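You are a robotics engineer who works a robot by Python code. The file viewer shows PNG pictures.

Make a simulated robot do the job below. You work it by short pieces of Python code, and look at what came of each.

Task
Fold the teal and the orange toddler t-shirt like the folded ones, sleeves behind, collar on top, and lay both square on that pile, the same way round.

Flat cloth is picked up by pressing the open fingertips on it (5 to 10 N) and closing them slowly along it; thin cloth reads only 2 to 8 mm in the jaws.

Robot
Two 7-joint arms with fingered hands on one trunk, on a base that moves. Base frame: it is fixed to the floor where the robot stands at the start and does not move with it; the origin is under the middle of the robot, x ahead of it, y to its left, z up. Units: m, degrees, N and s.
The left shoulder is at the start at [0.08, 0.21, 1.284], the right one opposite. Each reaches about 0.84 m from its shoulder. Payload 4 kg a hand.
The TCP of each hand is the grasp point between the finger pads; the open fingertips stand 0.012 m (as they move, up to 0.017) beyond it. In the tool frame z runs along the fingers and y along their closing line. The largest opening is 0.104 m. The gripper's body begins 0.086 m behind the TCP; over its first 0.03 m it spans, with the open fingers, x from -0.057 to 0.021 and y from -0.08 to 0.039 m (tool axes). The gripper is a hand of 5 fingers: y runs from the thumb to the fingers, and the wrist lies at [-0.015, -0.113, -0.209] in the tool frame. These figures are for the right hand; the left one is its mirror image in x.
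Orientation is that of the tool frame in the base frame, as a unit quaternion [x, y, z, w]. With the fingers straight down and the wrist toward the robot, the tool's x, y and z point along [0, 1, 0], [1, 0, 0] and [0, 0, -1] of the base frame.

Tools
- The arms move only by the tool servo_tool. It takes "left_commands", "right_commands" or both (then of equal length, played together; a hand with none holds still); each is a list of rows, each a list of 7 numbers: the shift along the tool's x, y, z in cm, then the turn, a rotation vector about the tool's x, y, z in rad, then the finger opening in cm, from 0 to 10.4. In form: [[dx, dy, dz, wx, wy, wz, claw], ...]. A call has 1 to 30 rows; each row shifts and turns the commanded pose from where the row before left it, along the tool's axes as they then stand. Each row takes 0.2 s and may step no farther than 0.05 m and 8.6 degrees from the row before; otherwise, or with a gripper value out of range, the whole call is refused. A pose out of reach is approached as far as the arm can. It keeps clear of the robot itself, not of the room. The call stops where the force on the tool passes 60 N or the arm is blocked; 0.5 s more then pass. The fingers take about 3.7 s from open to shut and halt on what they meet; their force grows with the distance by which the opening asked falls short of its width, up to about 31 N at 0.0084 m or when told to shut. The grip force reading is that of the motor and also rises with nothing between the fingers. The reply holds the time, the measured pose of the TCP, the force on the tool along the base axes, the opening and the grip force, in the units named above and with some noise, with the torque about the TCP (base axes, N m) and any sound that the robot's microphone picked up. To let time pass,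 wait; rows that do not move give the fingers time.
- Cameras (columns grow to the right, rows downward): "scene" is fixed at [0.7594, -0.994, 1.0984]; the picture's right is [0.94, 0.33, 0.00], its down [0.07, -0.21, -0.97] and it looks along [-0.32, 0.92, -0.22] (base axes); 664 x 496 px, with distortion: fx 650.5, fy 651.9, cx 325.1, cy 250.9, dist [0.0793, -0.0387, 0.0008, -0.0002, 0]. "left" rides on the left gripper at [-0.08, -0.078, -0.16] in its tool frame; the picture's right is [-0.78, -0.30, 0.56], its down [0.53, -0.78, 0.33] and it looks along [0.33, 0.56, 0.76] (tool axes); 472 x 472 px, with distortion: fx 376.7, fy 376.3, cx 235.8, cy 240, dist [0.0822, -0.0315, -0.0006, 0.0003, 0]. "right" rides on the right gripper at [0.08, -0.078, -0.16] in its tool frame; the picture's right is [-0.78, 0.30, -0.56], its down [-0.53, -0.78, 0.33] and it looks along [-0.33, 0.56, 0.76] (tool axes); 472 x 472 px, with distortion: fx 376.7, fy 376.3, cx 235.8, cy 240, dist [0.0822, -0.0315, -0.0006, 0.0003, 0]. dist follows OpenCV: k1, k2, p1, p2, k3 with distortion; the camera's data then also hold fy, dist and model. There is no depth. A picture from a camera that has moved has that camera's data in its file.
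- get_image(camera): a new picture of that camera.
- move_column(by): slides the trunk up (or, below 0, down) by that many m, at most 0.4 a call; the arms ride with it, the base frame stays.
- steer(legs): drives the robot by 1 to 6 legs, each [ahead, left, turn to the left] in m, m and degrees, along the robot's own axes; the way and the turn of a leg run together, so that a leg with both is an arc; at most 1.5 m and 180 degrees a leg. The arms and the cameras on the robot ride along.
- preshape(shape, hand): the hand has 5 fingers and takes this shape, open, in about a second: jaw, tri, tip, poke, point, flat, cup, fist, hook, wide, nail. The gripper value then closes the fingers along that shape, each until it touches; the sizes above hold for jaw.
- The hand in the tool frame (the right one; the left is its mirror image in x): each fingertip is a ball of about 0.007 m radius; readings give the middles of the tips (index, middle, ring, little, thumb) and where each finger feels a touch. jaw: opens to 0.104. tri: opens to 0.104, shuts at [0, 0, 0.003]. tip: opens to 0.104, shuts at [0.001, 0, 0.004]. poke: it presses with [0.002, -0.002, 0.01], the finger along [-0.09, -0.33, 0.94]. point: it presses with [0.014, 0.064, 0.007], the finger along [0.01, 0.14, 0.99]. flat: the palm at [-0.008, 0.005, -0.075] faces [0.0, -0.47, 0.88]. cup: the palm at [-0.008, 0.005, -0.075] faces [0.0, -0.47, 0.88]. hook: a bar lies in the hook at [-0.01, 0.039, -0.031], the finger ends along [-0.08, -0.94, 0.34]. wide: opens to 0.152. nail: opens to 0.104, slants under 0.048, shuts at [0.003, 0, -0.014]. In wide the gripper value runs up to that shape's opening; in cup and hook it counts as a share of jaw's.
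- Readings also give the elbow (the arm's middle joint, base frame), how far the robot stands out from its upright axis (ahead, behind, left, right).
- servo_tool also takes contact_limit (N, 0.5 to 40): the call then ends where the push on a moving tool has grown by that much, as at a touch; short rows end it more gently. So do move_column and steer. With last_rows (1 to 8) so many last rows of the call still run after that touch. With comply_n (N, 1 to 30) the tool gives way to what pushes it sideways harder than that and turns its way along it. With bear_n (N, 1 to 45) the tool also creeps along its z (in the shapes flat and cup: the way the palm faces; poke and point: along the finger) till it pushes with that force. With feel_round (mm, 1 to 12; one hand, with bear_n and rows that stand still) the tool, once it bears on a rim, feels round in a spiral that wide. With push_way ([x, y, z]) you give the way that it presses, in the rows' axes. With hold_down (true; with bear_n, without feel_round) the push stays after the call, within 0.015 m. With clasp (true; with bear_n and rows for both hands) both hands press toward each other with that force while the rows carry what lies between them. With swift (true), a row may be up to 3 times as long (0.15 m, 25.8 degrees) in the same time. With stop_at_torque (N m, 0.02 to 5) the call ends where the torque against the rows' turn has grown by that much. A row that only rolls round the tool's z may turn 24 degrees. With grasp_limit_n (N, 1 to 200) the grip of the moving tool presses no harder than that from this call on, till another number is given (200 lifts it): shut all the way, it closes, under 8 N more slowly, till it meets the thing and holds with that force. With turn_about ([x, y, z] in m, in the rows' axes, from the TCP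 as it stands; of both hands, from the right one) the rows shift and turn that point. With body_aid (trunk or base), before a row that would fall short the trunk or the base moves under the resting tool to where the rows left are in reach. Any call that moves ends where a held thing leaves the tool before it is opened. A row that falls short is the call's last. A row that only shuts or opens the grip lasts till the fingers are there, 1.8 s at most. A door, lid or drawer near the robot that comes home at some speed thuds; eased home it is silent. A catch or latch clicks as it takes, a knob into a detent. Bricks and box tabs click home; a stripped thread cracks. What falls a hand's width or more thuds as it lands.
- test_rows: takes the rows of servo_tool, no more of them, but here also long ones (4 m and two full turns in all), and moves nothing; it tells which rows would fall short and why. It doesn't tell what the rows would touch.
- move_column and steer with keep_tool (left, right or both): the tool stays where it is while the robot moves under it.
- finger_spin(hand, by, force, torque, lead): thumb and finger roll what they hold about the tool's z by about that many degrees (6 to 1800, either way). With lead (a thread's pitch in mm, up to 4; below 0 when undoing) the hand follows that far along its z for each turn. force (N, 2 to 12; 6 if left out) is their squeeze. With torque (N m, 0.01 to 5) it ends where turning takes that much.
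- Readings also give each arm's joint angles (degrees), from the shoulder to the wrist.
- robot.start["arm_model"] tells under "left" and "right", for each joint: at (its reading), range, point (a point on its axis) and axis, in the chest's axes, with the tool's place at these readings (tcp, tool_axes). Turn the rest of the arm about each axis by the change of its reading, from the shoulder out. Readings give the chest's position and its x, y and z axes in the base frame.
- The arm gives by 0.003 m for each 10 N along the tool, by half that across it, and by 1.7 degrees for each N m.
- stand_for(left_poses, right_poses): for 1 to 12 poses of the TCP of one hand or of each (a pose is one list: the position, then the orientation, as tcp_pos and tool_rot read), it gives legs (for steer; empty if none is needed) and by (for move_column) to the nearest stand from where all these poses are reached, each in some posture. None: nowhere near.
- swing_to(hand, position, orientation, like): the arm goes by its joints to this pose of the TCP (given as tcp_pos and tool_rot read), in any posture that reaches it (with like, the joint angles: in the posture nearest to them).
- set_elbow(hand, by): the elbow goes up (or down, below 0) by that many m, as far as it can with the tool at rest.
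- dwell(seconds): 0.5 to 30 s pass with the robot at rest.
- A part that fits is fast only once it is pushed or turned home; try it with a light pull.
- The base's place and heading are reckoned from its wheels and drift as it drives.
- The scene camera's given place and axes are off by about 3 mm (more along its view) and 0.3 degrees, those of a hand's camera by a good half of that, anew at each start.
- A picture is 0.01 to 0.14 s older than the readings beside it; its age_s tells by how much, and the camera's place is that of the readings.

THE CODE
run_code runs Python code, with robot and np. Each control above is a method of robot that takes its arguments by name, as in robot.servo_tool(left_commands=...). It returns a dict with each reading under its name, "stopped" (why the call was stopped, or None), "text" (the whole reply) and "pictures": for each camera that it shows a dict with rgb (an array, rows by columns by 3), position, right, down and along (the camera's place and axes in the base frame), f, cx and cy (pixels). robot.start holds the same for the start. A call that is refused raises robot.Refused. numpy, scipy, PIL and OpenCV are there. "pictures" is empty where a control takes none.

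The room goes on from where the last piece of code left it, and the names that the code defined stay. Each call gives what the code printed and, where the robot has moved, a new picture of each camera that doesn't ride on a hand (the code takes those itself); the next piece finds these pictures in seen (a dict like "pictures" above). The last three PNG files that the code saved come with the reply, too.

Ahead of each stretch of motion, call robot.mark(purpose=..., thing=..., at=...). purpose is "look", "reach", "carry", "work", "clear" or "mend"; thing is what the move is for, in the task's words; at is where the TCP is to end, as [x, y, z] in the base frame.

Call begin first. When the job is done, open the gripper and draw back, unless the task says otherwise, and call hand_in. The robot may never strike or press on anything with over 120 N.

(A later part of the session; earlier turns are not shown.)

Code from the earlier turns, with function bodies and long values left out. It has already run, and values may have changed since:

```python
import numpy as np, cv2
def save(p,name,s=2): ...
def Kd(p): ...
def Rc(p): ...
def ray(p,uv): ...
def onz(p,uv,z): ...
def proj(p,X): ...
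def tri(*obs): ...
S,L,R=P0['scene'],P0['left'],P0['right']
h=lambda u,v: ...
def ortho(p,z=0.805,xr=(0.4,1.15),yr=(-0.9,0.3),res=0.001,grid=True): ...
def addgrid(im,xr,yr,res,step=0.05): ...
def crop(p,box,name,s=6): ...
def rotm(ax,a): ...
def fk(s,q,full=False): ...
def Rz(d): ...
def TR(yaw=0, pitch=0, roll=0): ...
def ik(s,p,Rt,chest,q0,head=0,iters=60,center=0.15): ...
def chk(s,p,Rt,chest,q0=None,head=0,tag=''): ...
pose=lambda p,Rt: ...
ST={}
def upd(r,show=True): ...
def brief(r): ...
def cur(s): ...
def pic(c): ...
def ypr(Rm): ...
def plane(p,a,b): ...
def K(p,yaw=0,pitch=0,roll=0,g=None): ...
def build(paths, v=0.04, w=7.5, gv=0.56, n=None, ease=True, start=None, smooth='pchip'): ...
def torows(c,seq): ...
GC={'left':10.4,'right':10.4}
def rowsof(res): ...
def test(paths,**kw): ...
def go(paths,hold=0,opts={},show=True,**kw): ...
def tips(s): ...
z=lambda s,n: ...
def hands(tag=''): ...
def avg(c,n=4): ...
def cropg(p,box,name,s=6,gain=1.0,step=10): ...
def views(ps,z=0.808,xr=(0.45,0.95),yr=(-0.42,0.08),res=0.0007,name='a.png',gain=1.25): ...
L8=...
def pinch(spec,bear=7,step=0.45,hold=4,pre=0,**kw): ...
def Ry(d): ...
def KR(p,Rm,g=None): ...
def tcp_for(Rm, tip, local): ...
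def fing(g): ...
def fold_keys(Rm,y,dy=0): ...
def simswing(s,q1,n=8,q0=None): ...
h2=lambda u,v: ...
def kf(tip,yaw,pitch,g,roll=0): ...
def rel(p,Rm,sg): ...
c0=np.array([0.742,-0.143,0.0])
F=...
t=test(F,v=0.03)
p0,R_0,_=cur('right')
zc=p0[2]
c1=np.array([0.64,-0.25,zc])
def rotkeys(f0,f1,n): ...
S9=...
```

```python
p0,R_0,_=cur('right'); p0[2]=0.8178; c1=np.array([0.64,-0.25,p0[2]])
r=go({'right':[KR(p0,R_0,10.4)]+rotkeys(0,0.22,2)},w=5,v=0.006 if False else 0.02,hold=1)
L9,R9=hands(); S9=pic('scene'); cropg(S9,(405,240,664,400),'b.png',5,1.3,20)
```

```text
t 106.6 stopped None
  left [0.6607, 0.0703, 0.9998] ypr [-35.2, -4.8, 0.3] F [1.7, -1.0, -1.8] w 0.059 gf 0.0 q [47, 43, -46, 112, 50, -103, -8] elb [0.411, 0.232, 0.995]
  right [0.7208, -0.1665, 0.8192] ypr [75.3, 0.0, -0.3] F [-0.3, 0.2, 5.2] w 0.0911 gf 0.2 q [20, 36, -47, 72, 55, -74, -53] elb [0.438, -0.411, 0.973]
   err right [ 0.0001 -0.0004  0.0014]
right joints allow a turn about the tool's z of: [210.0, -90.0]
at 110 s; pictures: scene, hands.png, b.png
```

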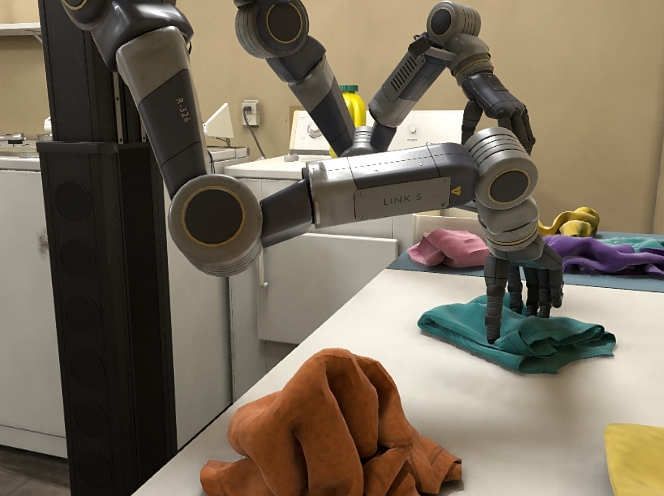

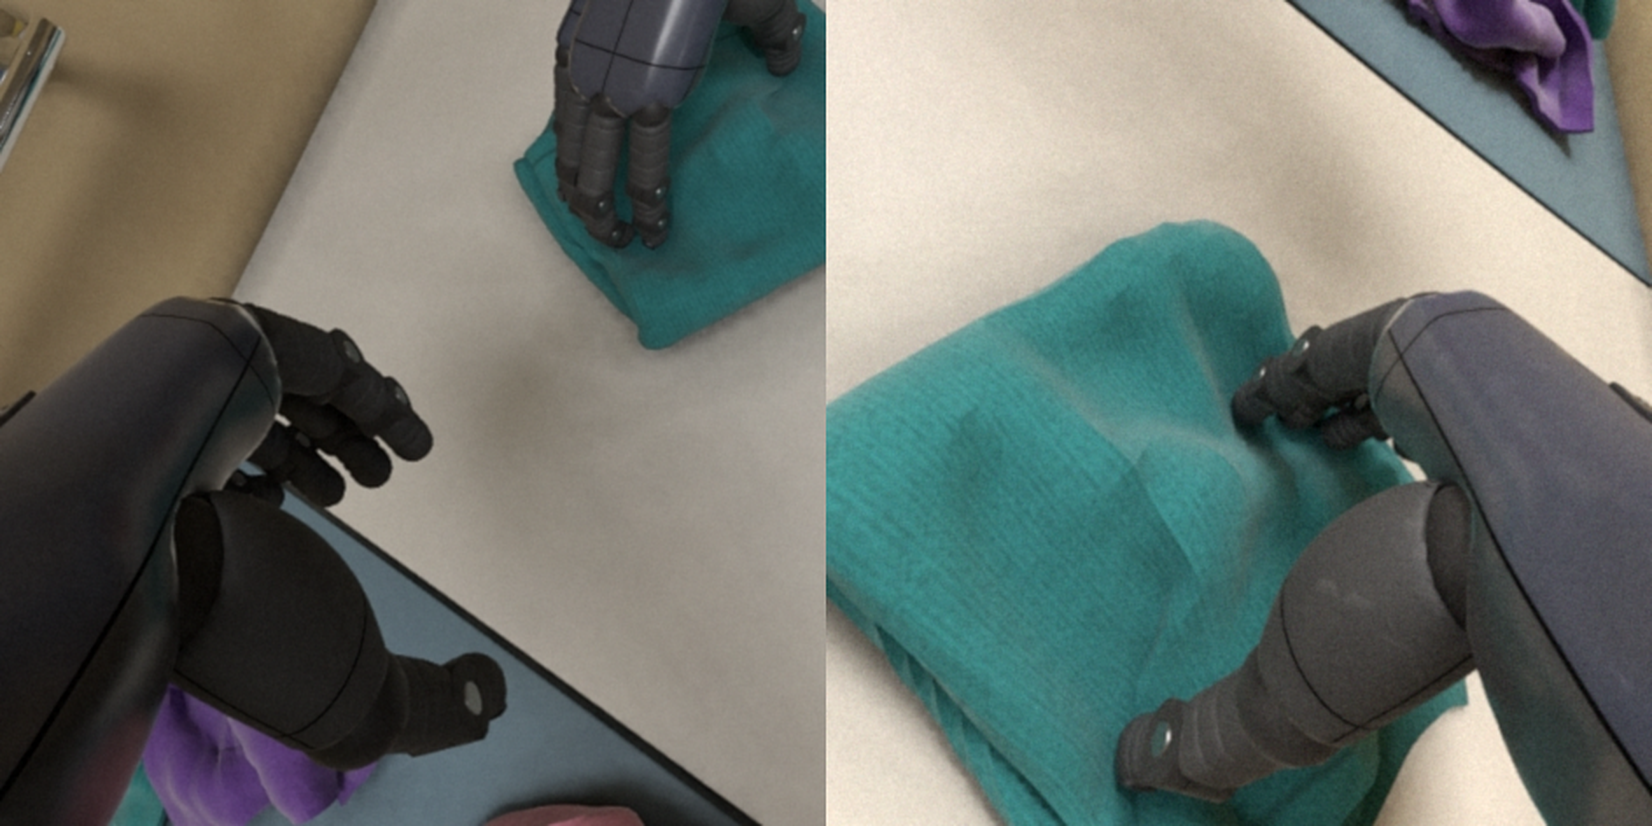

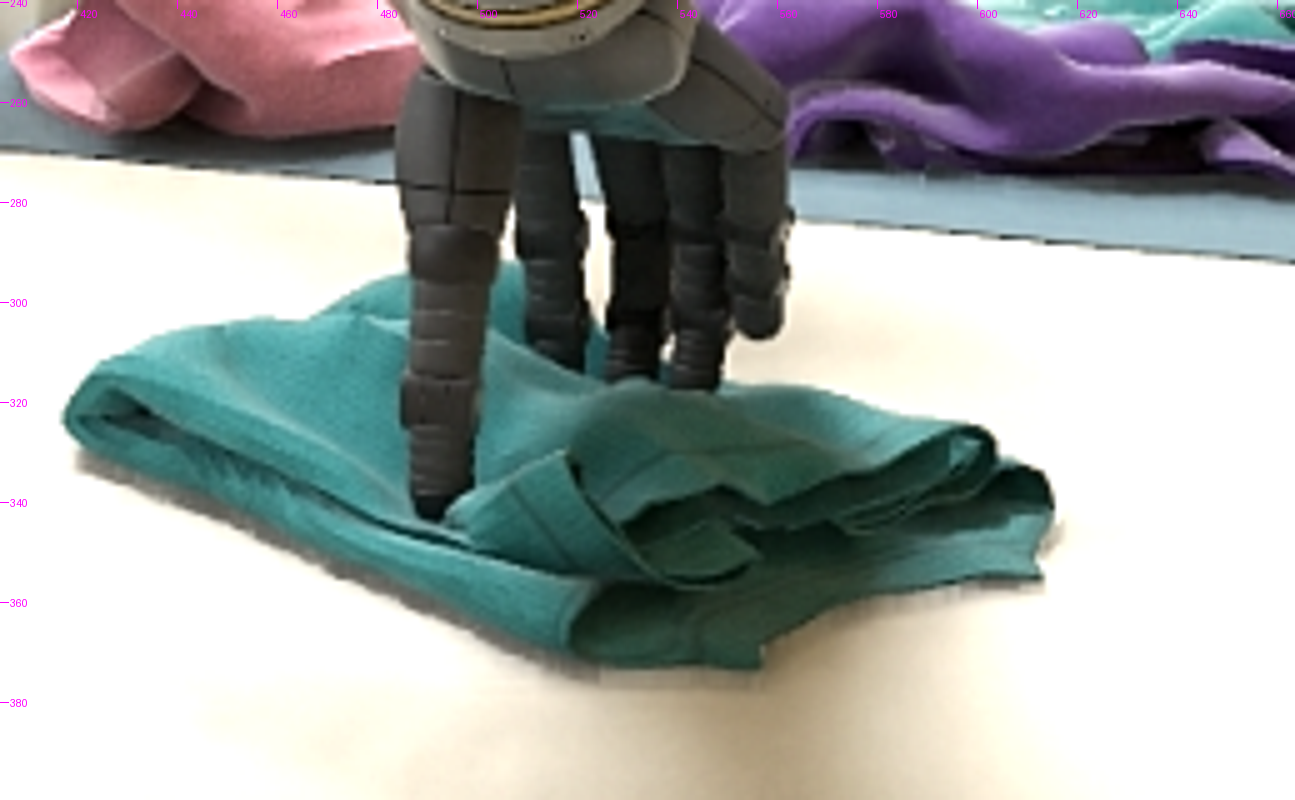

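```python
p0[2]=cur('right')[0][2]+0.0008; c1[2]=p0[2]
r=go({'right':rotkeys(0.22,1.0,6)},w=6,v=0.02)
L9,R9=hands(); S9=pic('scene'); cropg(S9,(345,260,604,420),'b.png',5,1.3,20); views([L9,R9],0.82,xr=(0.48,0.83),yr=(-0.40,-0.1),res=0.0005)
```

```text
t 117.1 stopped None
  left [0.6607, 0.0707, 0.9997] ypr [-35.1, -4.7, 0.2] F [1.6, -1.1, -2.2] w 0.059 gf 0.1 q [47, 43, -46, 112, 50, -103, -8] elb [0.411, 0.232, 0.995]
  right [0.6381, -0.2496, 0.8201] ypr [-65.5, 0.2, -0.4] F [1.2, 0.6, 2.2] w 0.0906 gf 0.0 q [0, 20, -43, 90, -25, -113, 97] elb [0.374, -0.354, 0.937]
   err right [-0.0019  0.0004  0.0001]
right joints allow a turn about the tool's z of: [0.0, -290.0]
at 120 s; pictures: scene, hands.png, b.png, a.png
```

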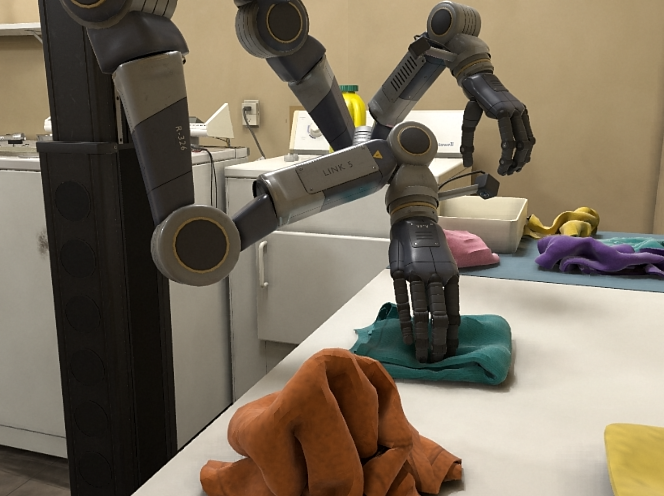

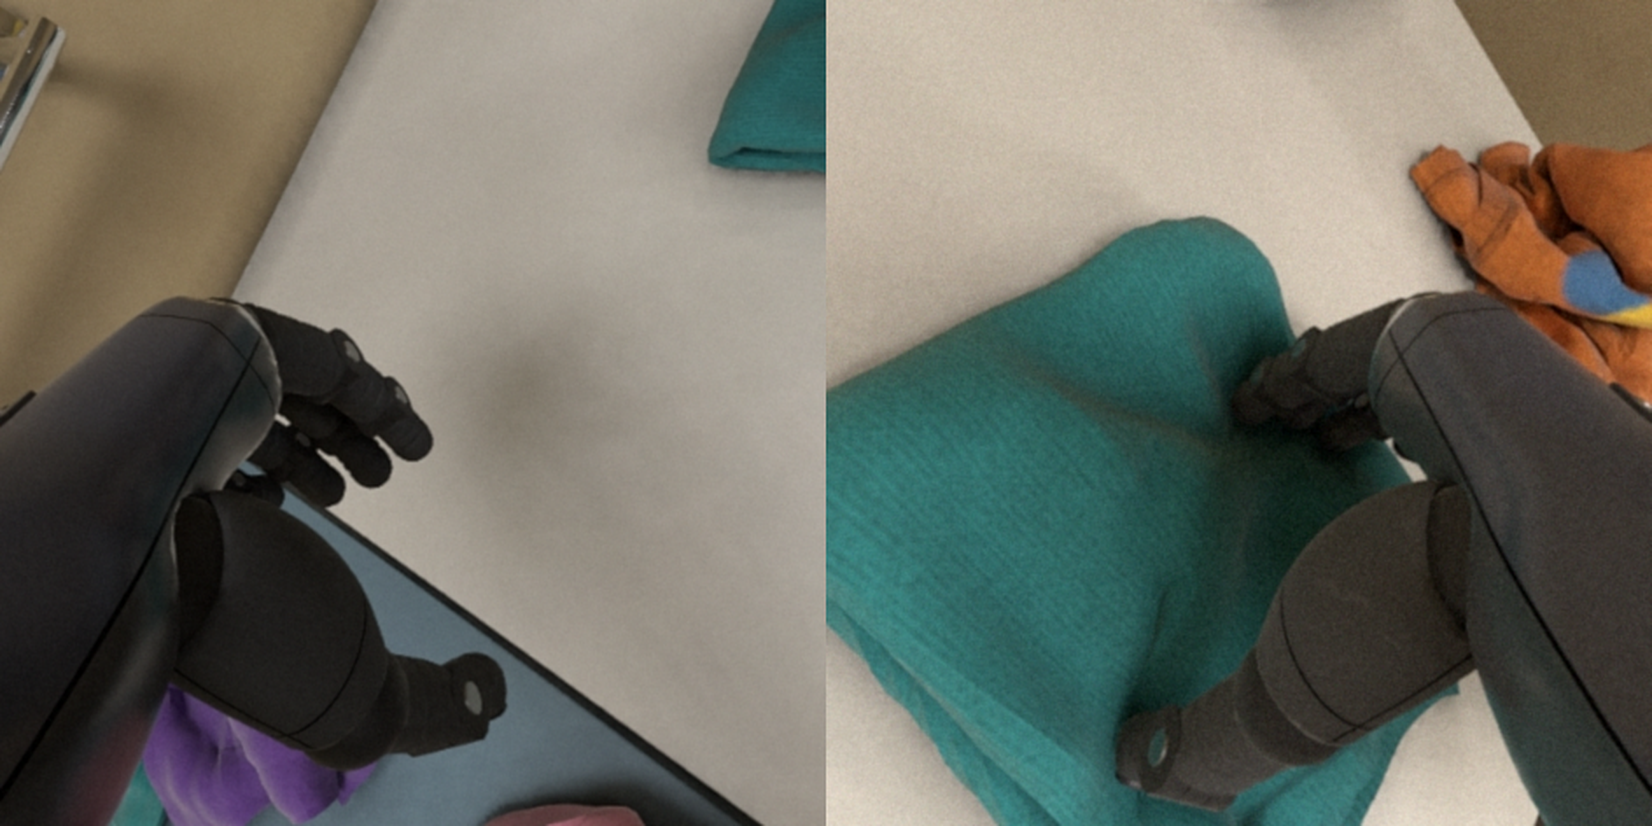

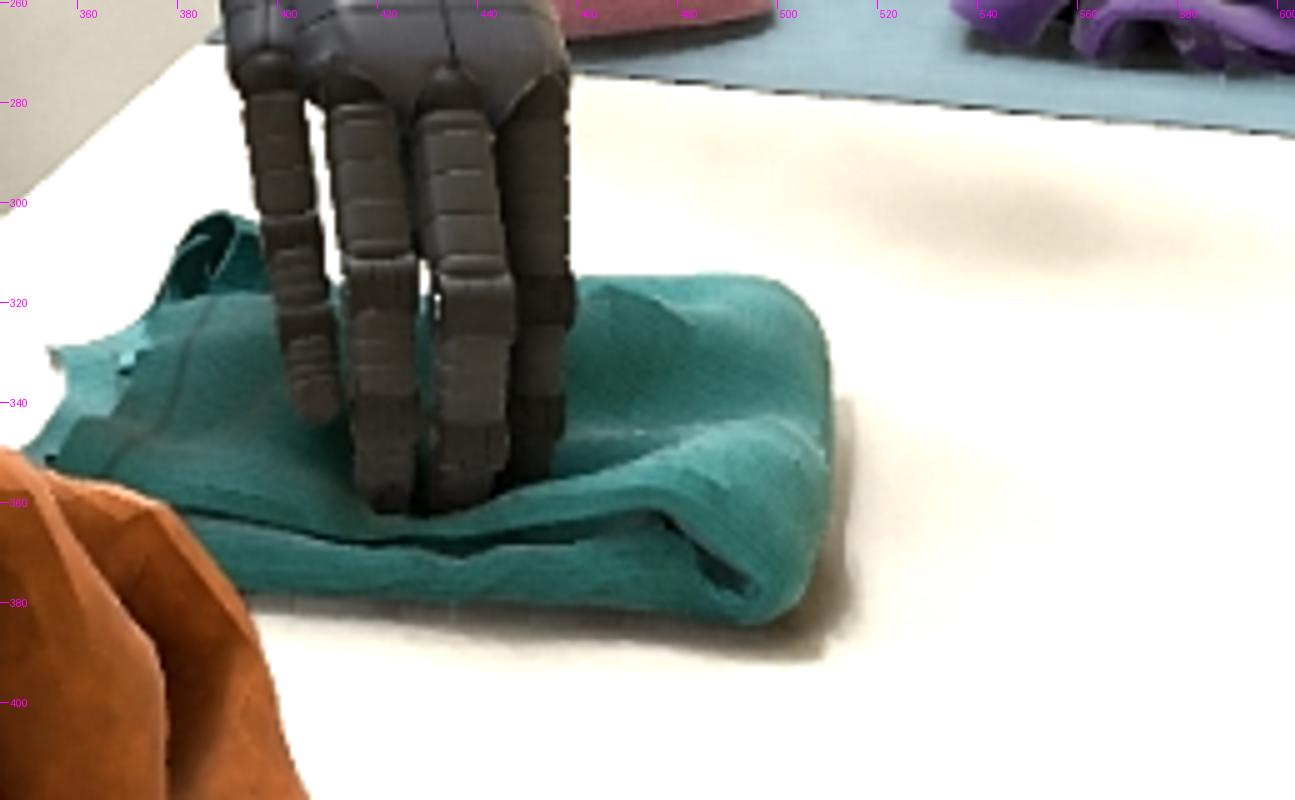

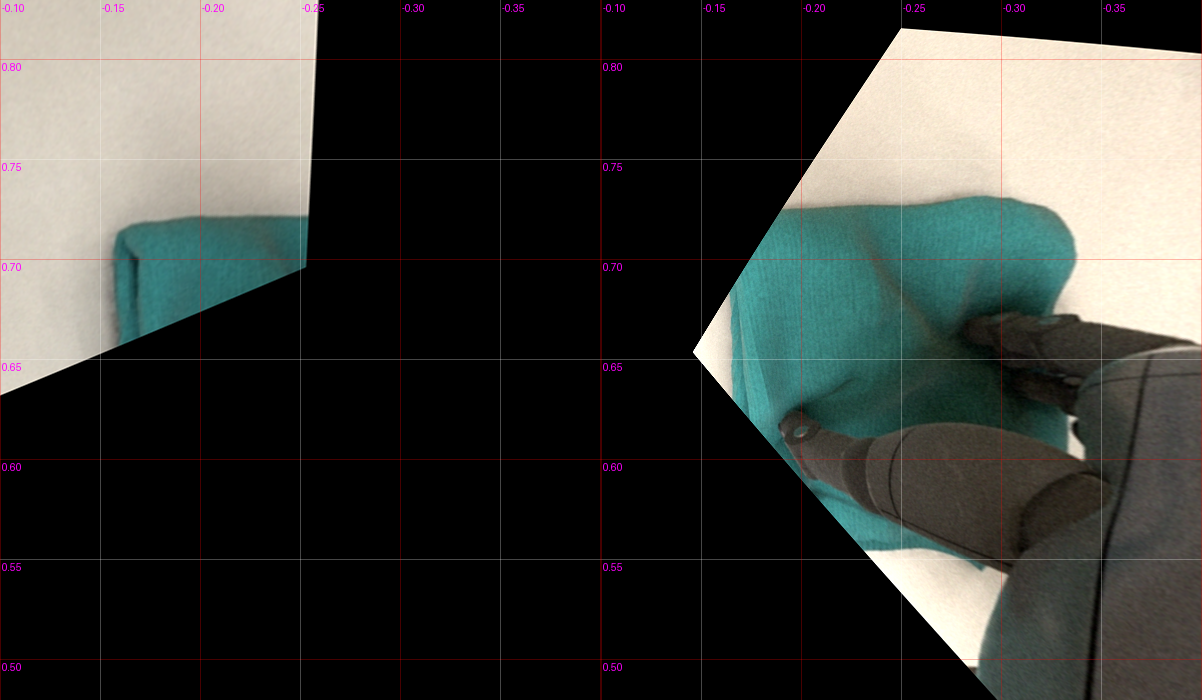

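```python
def RG(s,pitch,alpha=15,yaw=0):
    # pinch frame: finger row tilted by alpha so that the hand cameras clear each other, then pitched about the base y axis
    sg=1 if s=='right' else -1
    return Rz(yaw)@Ry(64-pitch)@TR(sg*alpha,64,0)
for s in('left','right'): print(ypr(RG(s,-45)),(RG(s,-45)@np.array([0.08 if s=='right' else -0.08,-0.078,-0.16])).round(3))
robot.mark(purpose='reach',thing='folded teal t-shirt: its fold',at=[0.71,-0.245,0.82])
pr,Rr,_=cur('right')
F={'right':[KR(pr+[0,0,0.04],Rr,9),K((0.66,-0.21,0.93),-20,-5,8,7),KR((0.68,-0.16,0.94),RG('right',-25),5.5)],
   'left':[KR(cur('left')[0],cur('left')[1],6),K((0.67,0.06,0.98),-25,-12,-6,5.5),KR((0.68,0.04,0.94),RG('left',-25),5.5)]}
t=test(F,v=0.03)
if 'every row is in reach' in t['text']:
    r=go(F,v=0.03,show=False)
    r=upd(robot.steer(legs=[[0.03,-0.19,0]])); print(ST['robot x, y, heading'],ST['chest position'])
    L9,R9=hands(); S9=pic('scene'); views([L9,R9],0.82,xr=(0.48,0.83),yr=(-0.40,-0.1),res=0.0005)
```

```text
[-9.1, -43.9, -19.8] [ 0.063 -0.031  0.182]
[9.1, -43.9, 19.8] [0.063 0.031 0.182]
15 rows: every row is in reach
left fingertips at the last pose, as now bent (base frame): [[0.711, 0.029, 0.922], [0.711, 0.045, 0.918], [0.714, 0.062, 0.917], [0.721, 0.079, 0.923], [0.644, 0.043, 0.953]]
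right fingertips at the last pose, as now bent (base frame): [[0.723, -0.15, 0.916], [0.732, -0.165, 0.91], [0.735, -0.182, 0.908], [0.741, -0.201, 0.921], [0.631, -0.167, 0.962]]
t 126.6 stopped None
  left [0.7088, -0.1558, 0.9395] ypr [-7.3, -24.2, -16.4] F [0.7, -0.6, -1.3] w 0.0552 gf 0.0 q [36, 42, -44, 94, 44, -106, 24] elb [0.464, 0.01, 0.993]
  right [0.7106, -0.3562, 0.9394] ypr [7.3, -24.3, 17.0] F [1.0, -0.8, 0.3] w 0.0554 gf 0.1 q [-11, 36, -6, 90, 16, -110, 25] elb [0.477, -0.505, 0.971]
[0.2362, -0.324, 0.1] [0.2405, -0.3244, 1.2243]
at 127 s; pictures: scene, hands.png, a.png
```

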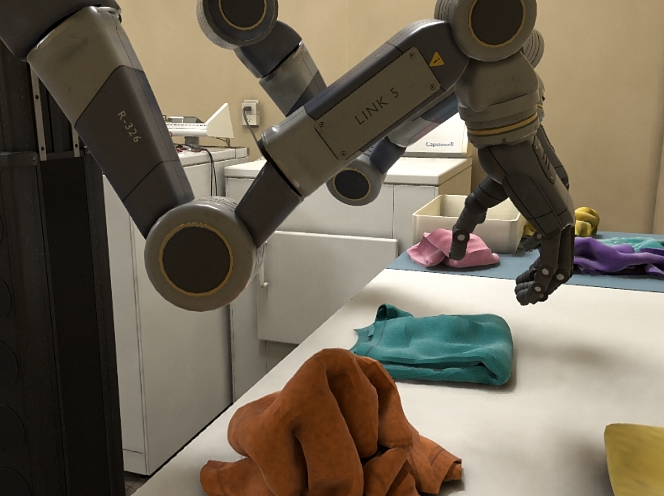

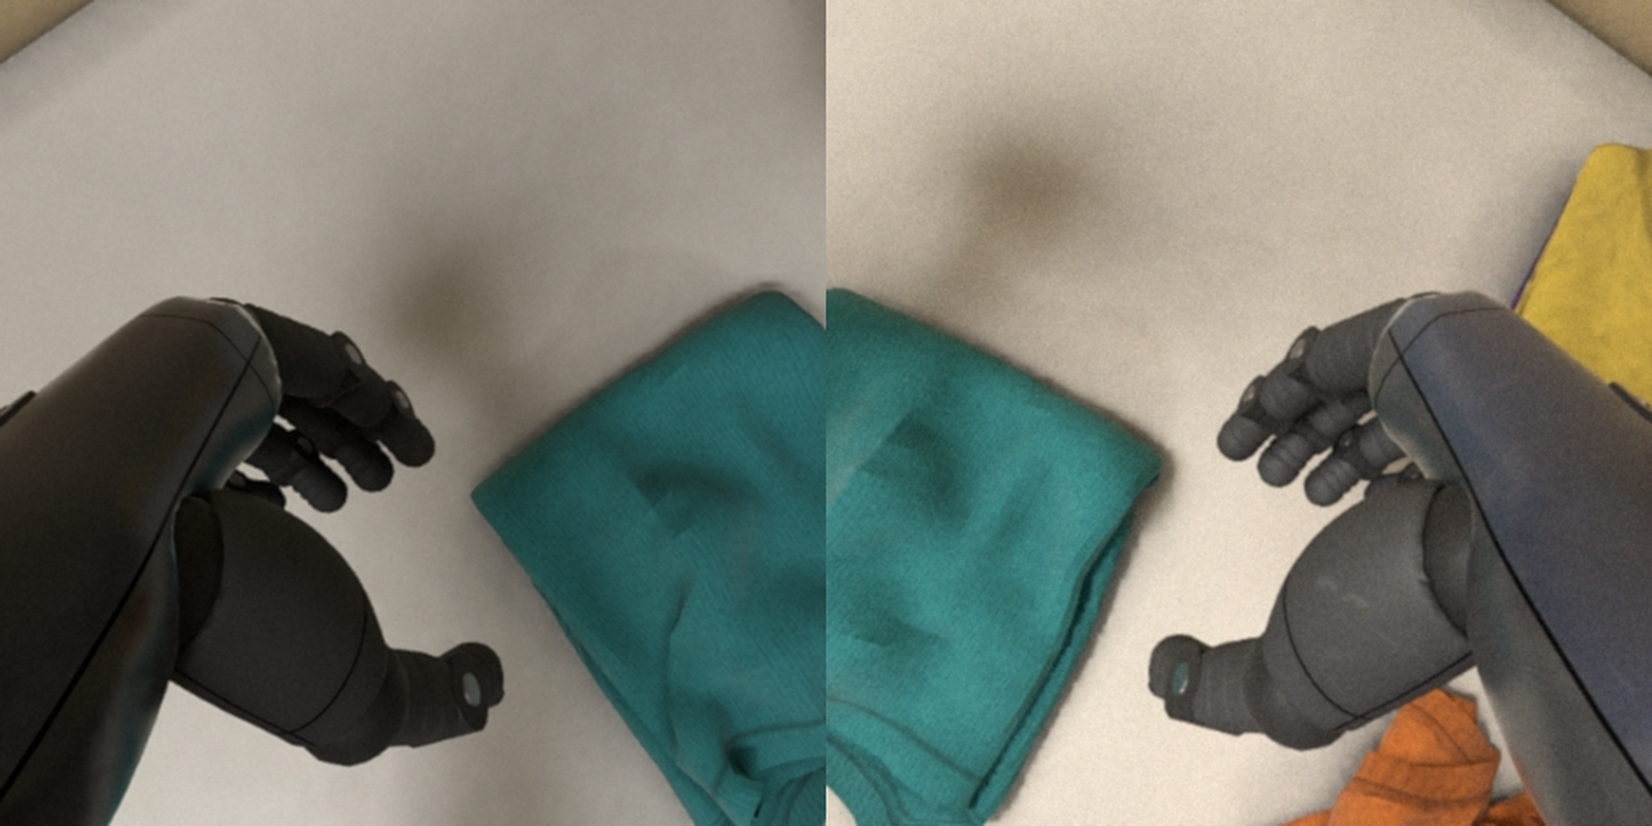

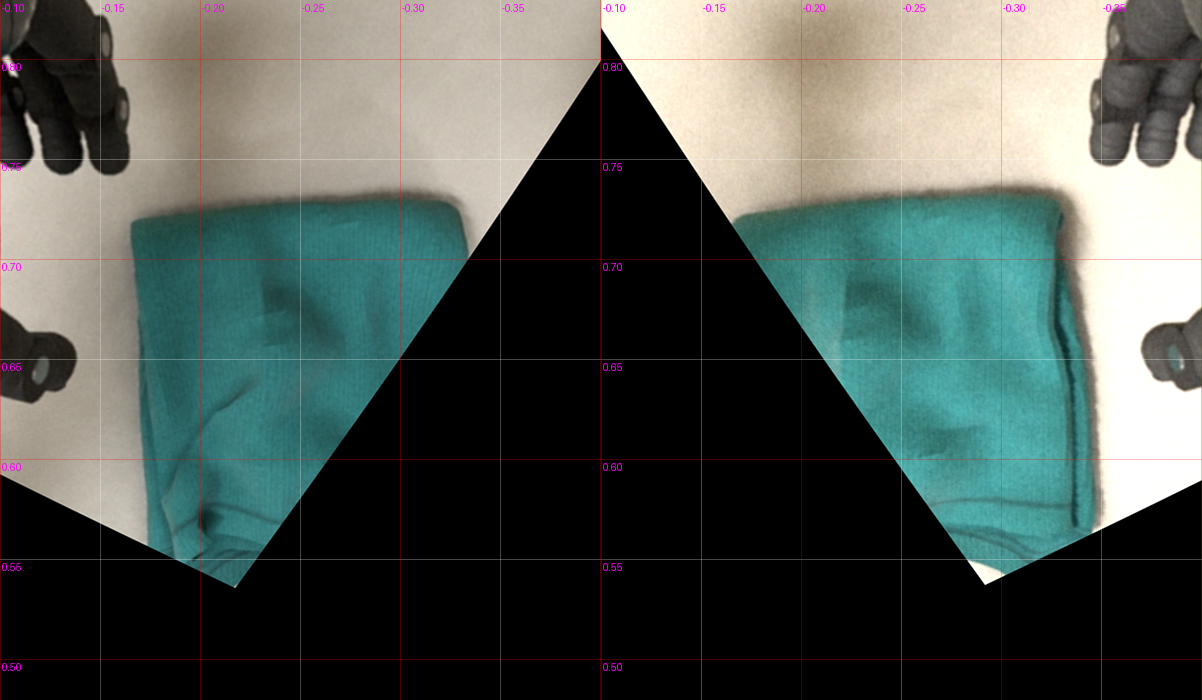

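```python
def ltips(s,g):
    sg=1 if s=='right' else -1; y=g/200+0.007
    return np.array([[sg*0.006,y,0.004],[-sg*0.011,y,0.0045],[-sg*0.0273,y+0.001,0.0],[-sg*0.0423,y+0.003,-0.012],[0,-y,0.003]])
def kfing(s,xy,zlow,Rm,g):
    # index/middle mid-point over xy, lowest fingertip's middle at zlow
    T=ltips(s,g)@Rm.T; m=(T[0]*0.65+T[1]*0.35); return KR((xy[0]-m[0],xy[1]-m[1],zlow-T[:4,2].min()),Rm,g)
Rg={s:RG(s,-40,15,4) for s in('left','right')}
fold={'left':(0.724,-0.188),'right':(0.731,-0.307)}
A={s:[kfing(s,(fold[s][0]+0.016,fold[s][1]),0.85,Rg[s],4.4),kfing(s,(fold[s][0]+0.013,fold[s][1]),0.8092,Rg[s],4.4)] for s in fold}
C={s:[kfing(s,(fold[s][0]-0.007,fold[s][1]),0.8092,Rg[s],1.3)] for s in fold}
def pair(c,pitch,yaw=3,half=0.06,g=0,alpha=15):
    return {s:KR(np.array(c)+Rz(yaw)@np.array([0,half if s=='left' else -half,0]),RG(s,pitch,alpha,yaw),g) for s in('left','right')}
def seq(*ps): return {s:[p[s] for p in ps] for s in('left','right')}
def cat(*ps): return {s:sum([p[s] for p in ps],[]) for s in ps[0]}
Lift=seq(pair((0.69,-0.249,0.90),-30,4),pair((0.68,-0.25,1.0),-10,4),pair((0.78,-0.36,1.06),10,4),pair((0.975,-0.517,1.05),25))
Lay=seq(pair((0.975,-0.517,1.02),28),pair((0.90,-0.52,0.94),33),pair((0.825,-0.523,0.865),35))
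test(cat(A,C),gv=5); test(cat(A,C,Lift,Lay),gv=5);
```

```text
6 rows: every row is in reach
left fingertips at the last pose, as now bent (base frame): [[0.734, -0.194, 0.802], [0.732, -0.178, 0.797], [0.733, -0.16, 0.795], [0.74, -0.143, 0.799], [0.68, -0.184, 0.845]]
right fingertips at the last pose, as now bent (base frame): [[0.74, -0.297, 0.802], [0.74, -0.314, 0.798], [0.744, -0.33, 0.796], [0.753, -0.346, 0.8], [0.687, -0.315, 0.846]]
29 rows: every row is in reach
left fingertips at the last pose, as now bent (base frame): [[0.851, -0.471, 0.883], [0.855, -0.455, 0.881], [0.856, -0.437, 0.883], [0.854, -0.42, 0.892], [0.795, -0.46, 0.843]]
right fingertips at the last pose, as now bent (base frame): [[0.857, -0.57, 0.883], [0.861, -0.587, 0.881], [0.864, -0.603, 0.883], [0.863, -0.62, 0.891], [0.801, -0.587, 0.842]]
at 127 s; pictures: scene
```

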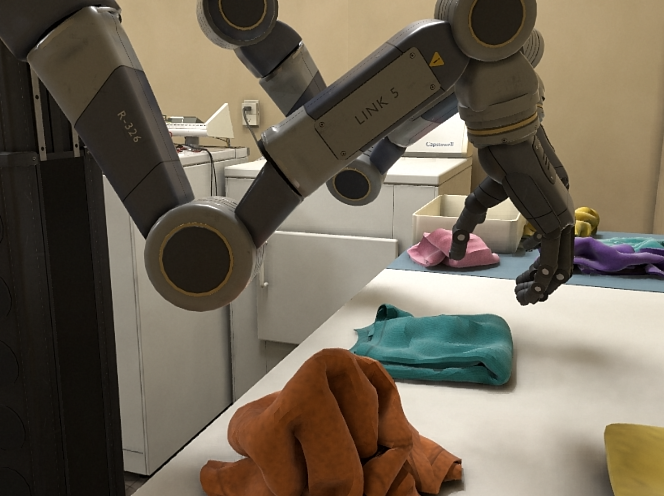

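```python
Rg={s:RG(s,-30,15,4) for s in('left','right')}
A={s:[kfing(s,(fold[s][0]+0.017,fold[s][1]),0.85,Rg[s],4.6),kfing(s,(fold[s][0]+0.013,fold[s][1]),0.8105,Rg[s],4.6)] for s in fold}
r=go(A,v=0.02,hold=2,opts=dict())
print(tips('left'),tips('right')); L9,R9=hands(); S9=pic('scene'); cropg(S9,(405,260,604,420),'b.png',6,1.3,20)
```

```text
t 128.8 stopped None
  left [0.7127, -0.1844, 0.8327] ypr [-3.4, -29.0, -17.2] F [-0.5, -1.7, -1.5] w 0.0459 gf 0.0 q [32, 33, -47, 82, 36, -92, 24] elb [0.439, -0.02, 0.966]
  right [0.7206, -0.3121, 0.8327] ypr [11.3, -28.9, 17.0] F [0.2, -1.1, 1.9] w 0.0459 gf 0.0 q [-15, 34, -7, 71, 16, -93, 22] elb [0.464, -0.497, 0.965]
   err left [-0.0001  0.0009  0.0001]
   err right [0.0002 0.001  0.0001]
left joints allow a turn about the tool's z of: [100.0, -110.0]
right joints allow a turn about the tool's z of: [90.0, -90.0]
[[ 0.7369 -0.1931  0.8162]
 [ 0.7368 -0.1764  0.8122]
 [ 0.7374 -0.1587  0.8108]
 [ 0.7419 -0.1414  0.8155]
 [ 0.6841 -0.1838  0.8452]] [[ 0.7437 -0.2999  0.8162]
 [ 0.7452 -0.3172  0.8121]
 [ 0.7479 -0.3329  0.8105]
 [ 0.7575 -0.3495  0.8159]
 [ 0.6934 -0.3164  0.8459]]
at 129 s; pictures: scene, hands.png, b.png
```

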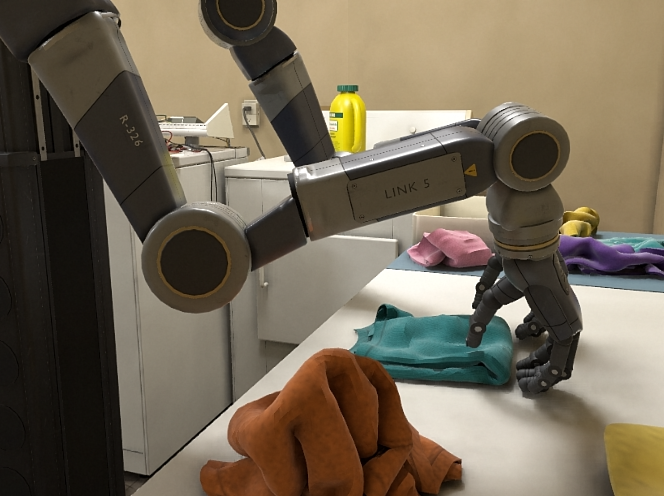

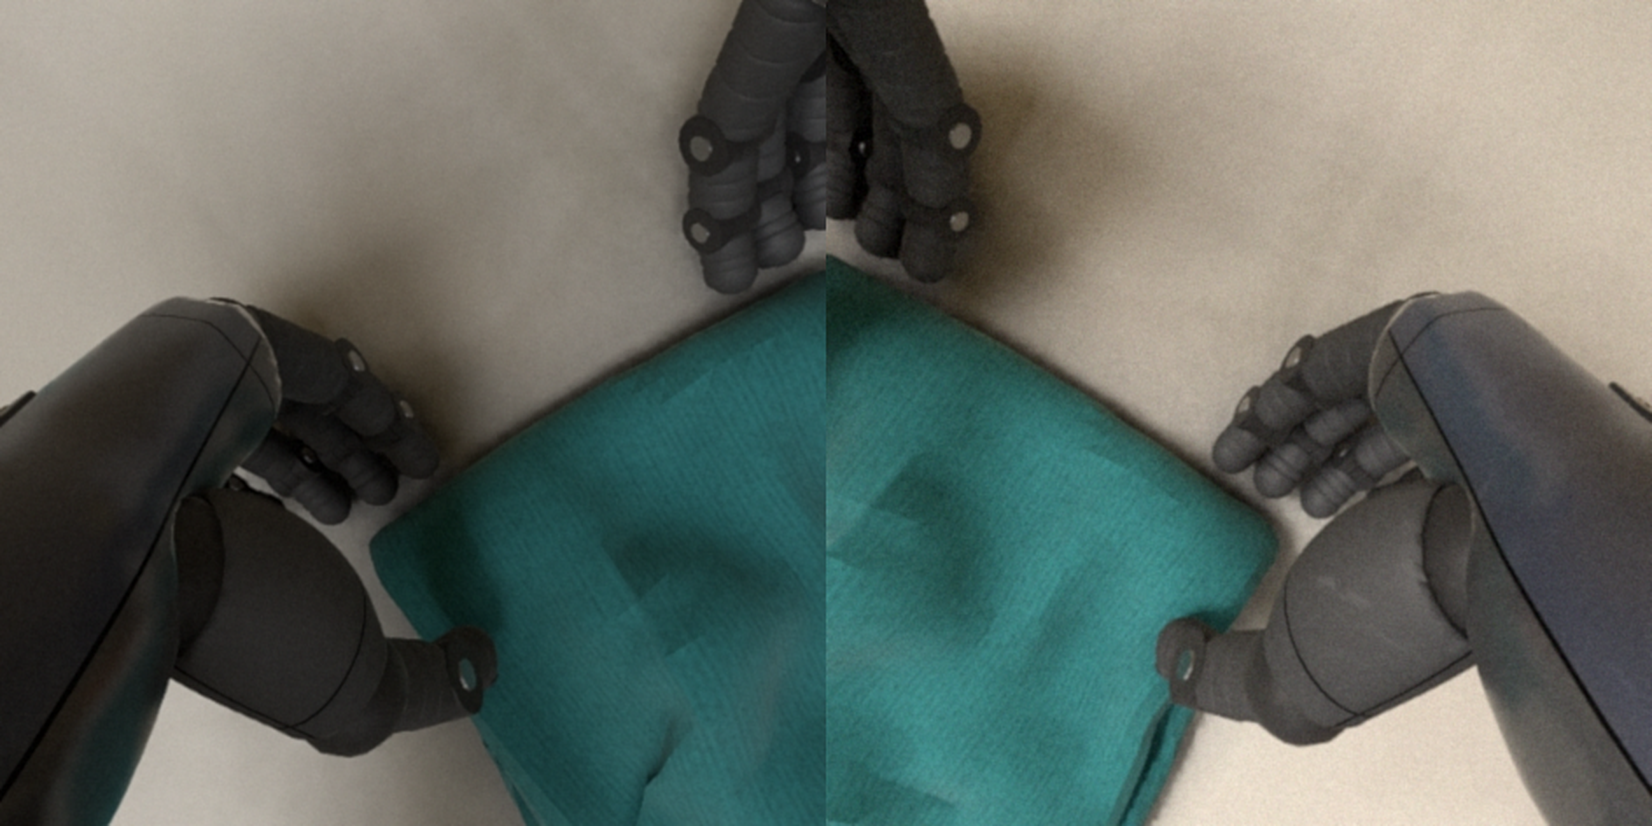

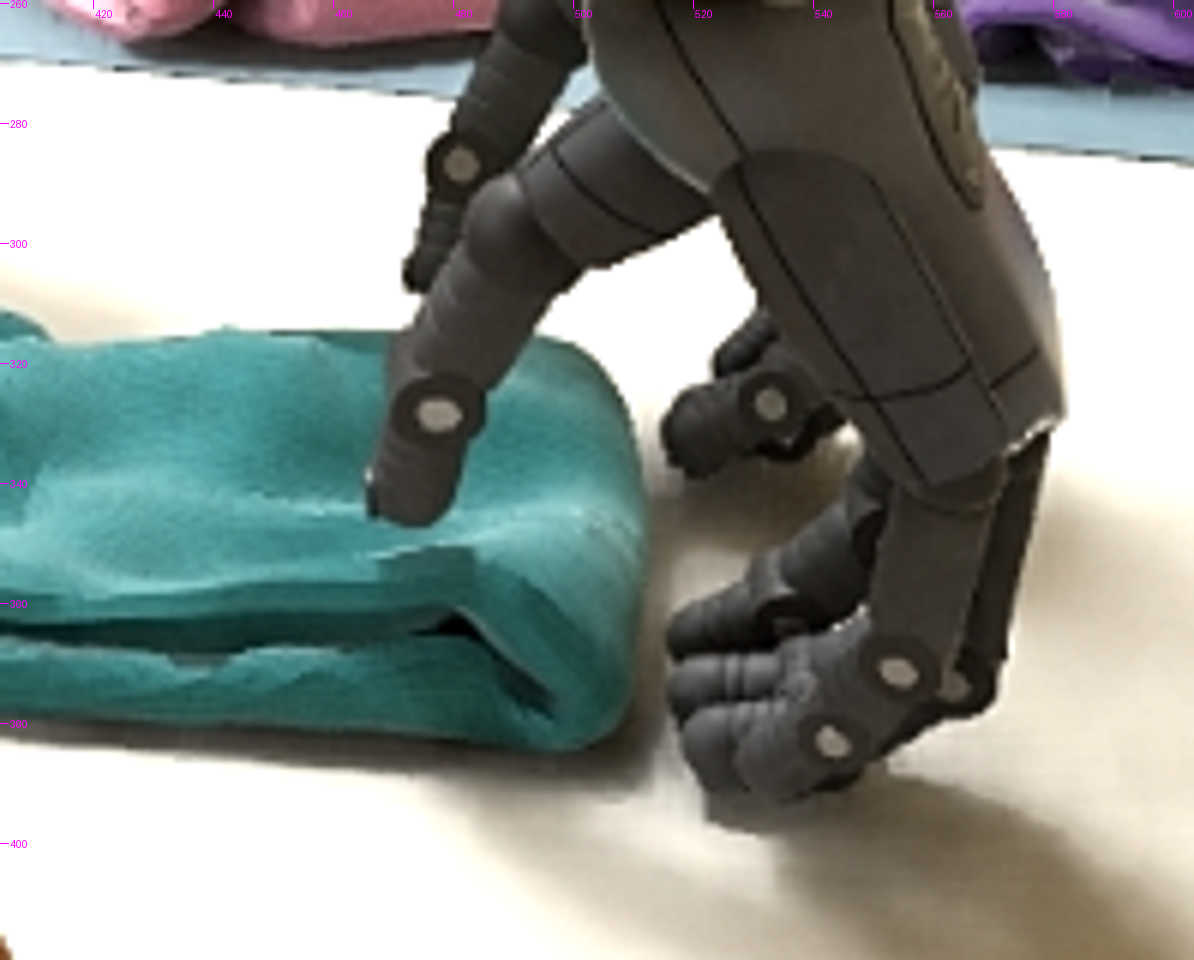

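```python
robot.mark(purpose='carry',thing='folded teal t-shirt to the pile',at=[0.825,-0.522,0.865])
fy={'left':-0.190,'right':-0.304}
C={s:[kfing(s,(fold[s][0]+0.006,fy[s]),0.8085,Rg[s],3.6),kfing(s,(fold[s][0]-0.010,fy[s]),0.8090,Rg[s],1.4)] for s in fold}
r=go(C,v=0.01,gv=0.45,ease=False,show=False)
r=upd(robot.servo_tool(left_commands=[[0,0,0,0,0,0,0]]*5,right_commands=[[0,0,0,0,0,0,0]]*5)); GC.update(left=0,right=0)
print(tips('left'),tips('right')); L9,R9=hands(); S9=pic('scene'); cropg(S9,(405,260,604,420),'b.png',6,1.3,20)
```

```text
t 133.0 stopped None
  left [0.7039, -0.1881, 0.8236] ypr [-3.4, -29.0, -17.2] F [0.7, -3.3, -0.2] w 0.0027 gf 31.6 q [33, 31, -48, 83, 34, -92, 24] elb [0.429, -0.024, 0.96]
  right [0.7111, -0.3072, 0.8237] ypr [11.3, -28.9, 17.0] F [1.5, -0.9, 0.6] w 0.0027 gf 30.9 q [-16, 32, -8, 72, 15, -92, 23] elb [0.456, -0.497, 0.96]
[[ 0.7119 -0.1954  0.8159]
 [ 0.71   -0.1791  0.8127]
 [ 0.7049 -0.1629  0.8139]
 [ 0.7112 -0.1451  0.8204]
 [ 0.7016 -0.1874  0.8234]] [[ 0.7179 -0.2983  0.8175]
 [ 0.7178 -0.3159  0.8134]
 [ 0.7159 -0.3328  0.8157]
 [ 0.7242 -0.3489  0.8205]
 [ 0.7088 -0.3069  0.8246]]
at 133 s; pictures: scene, hands.png, b.png
```

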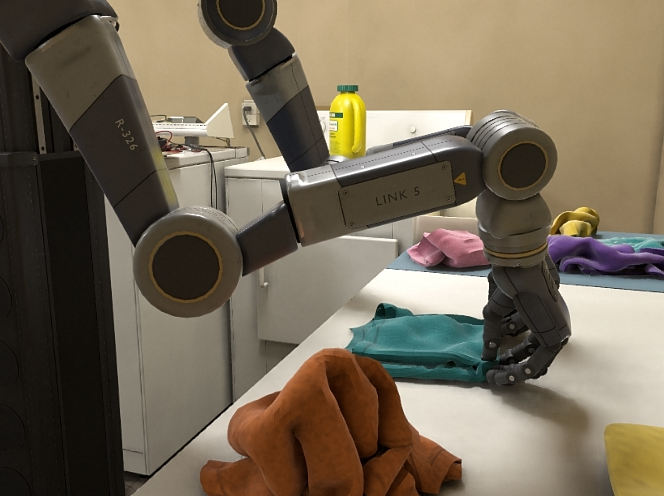

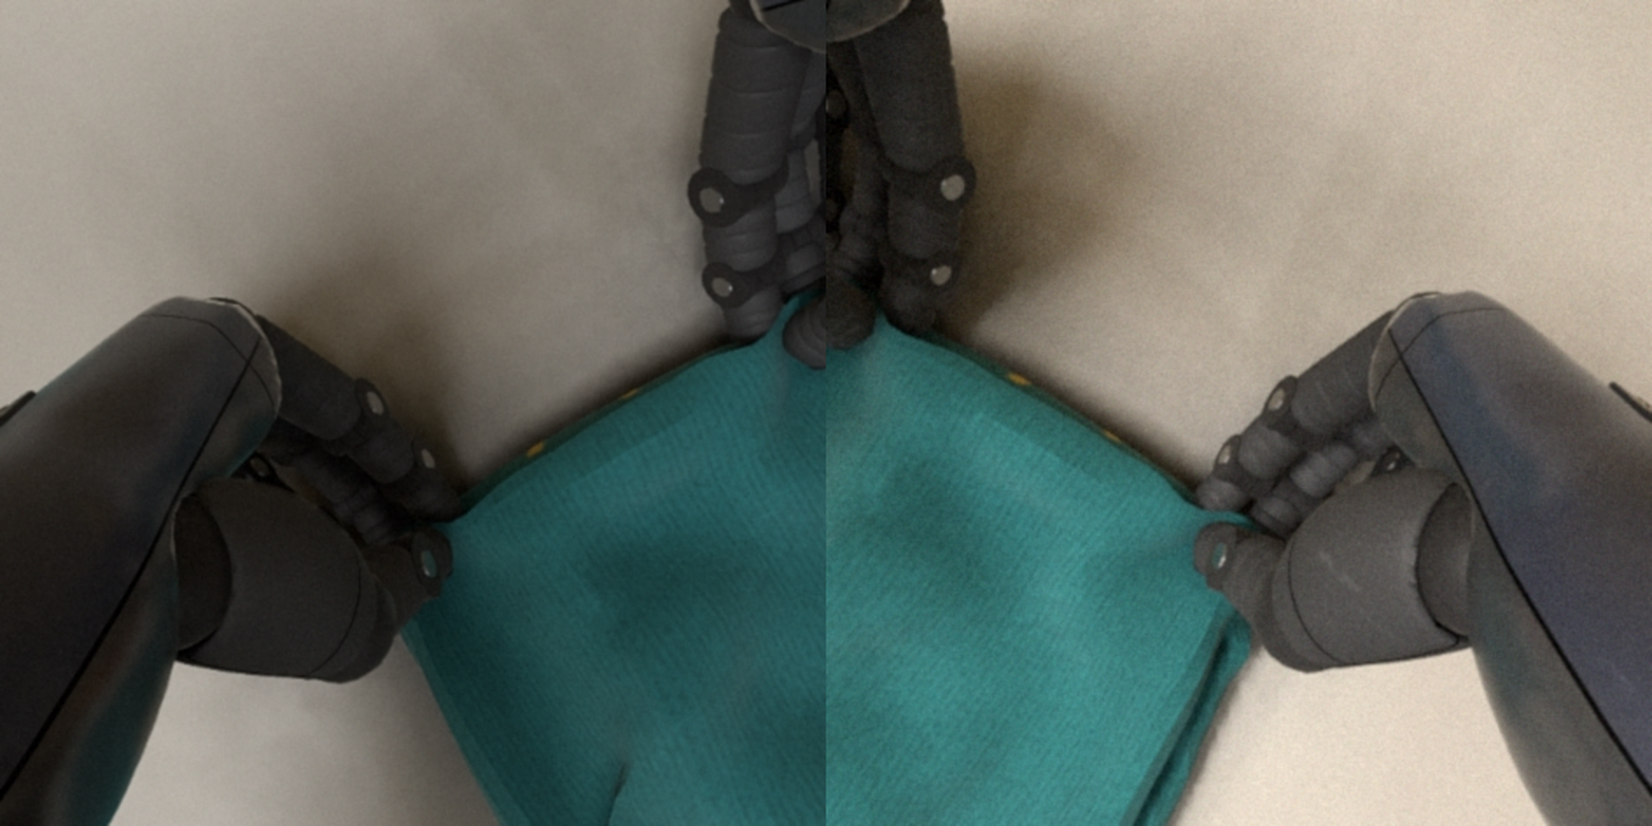

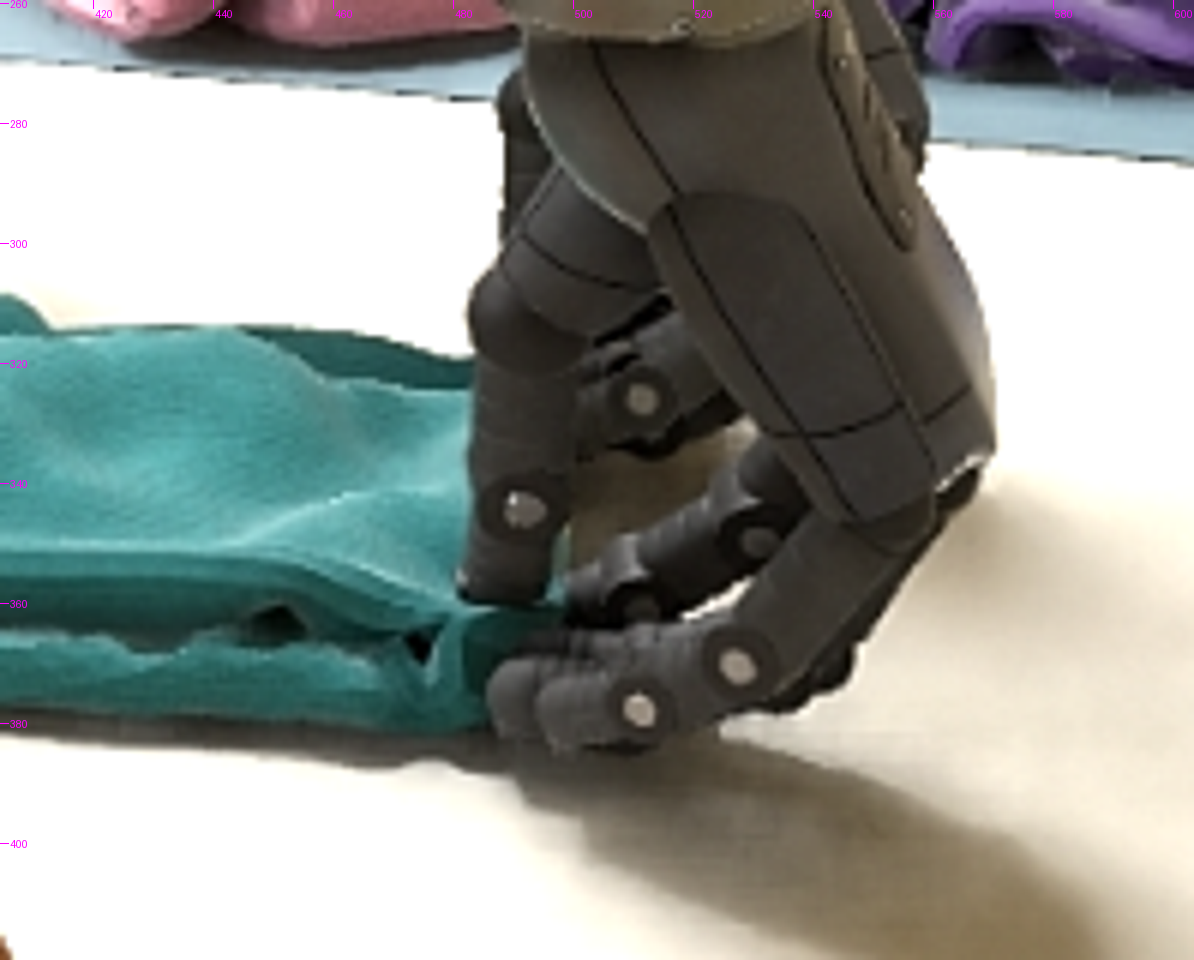

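```python
hf=0.0602
Lift=seq(pair((0.695,-0.249,0.88),-27,3.7,hf),pair((0.68,-0.25,0.97),-12,3.7,hf),pair((0.70,-0.28,1.045),2,3.5,hf))
r=go(Lift,v=0.02,w=6)
L9,R9=hands(); S9=pic('scene'); cropg(S9,(385,90,604,400),'b.png',3,1.3,20)
```

```text
t 136.3 stopped None
  left [0.6967, -0.2197, 1.0446] ypr [-3.1, 2.7, -13.3] F [2.7, -2.2, -1.7] w 0.0013 gf 30.9 q [30, 43, -45, 121, 31, -104, 40] elb [0.479, -0.004, 0.996]
  right [0.7047, -0.3413, 1.0448] ypr [10.3, 2.5, 13.6] F [1.1, -0.3, -0.2] w 0.0022 gf 30.8 q [-13, 37, -10, 113, 9, -108, 23] elb [0.478, -0.5, 0.972]
   err left [ 0.0004  0.0002 -0.0004]
   err right [ 0.001  -0.0012 -0.0002]
left joints allow a turn about the tool's z of: [220.0, -20.0]
right joints allow a turn about the tool's z of: [20.0, -210.0]
at 137 s; pictures: scene, hands.png, b.png
```

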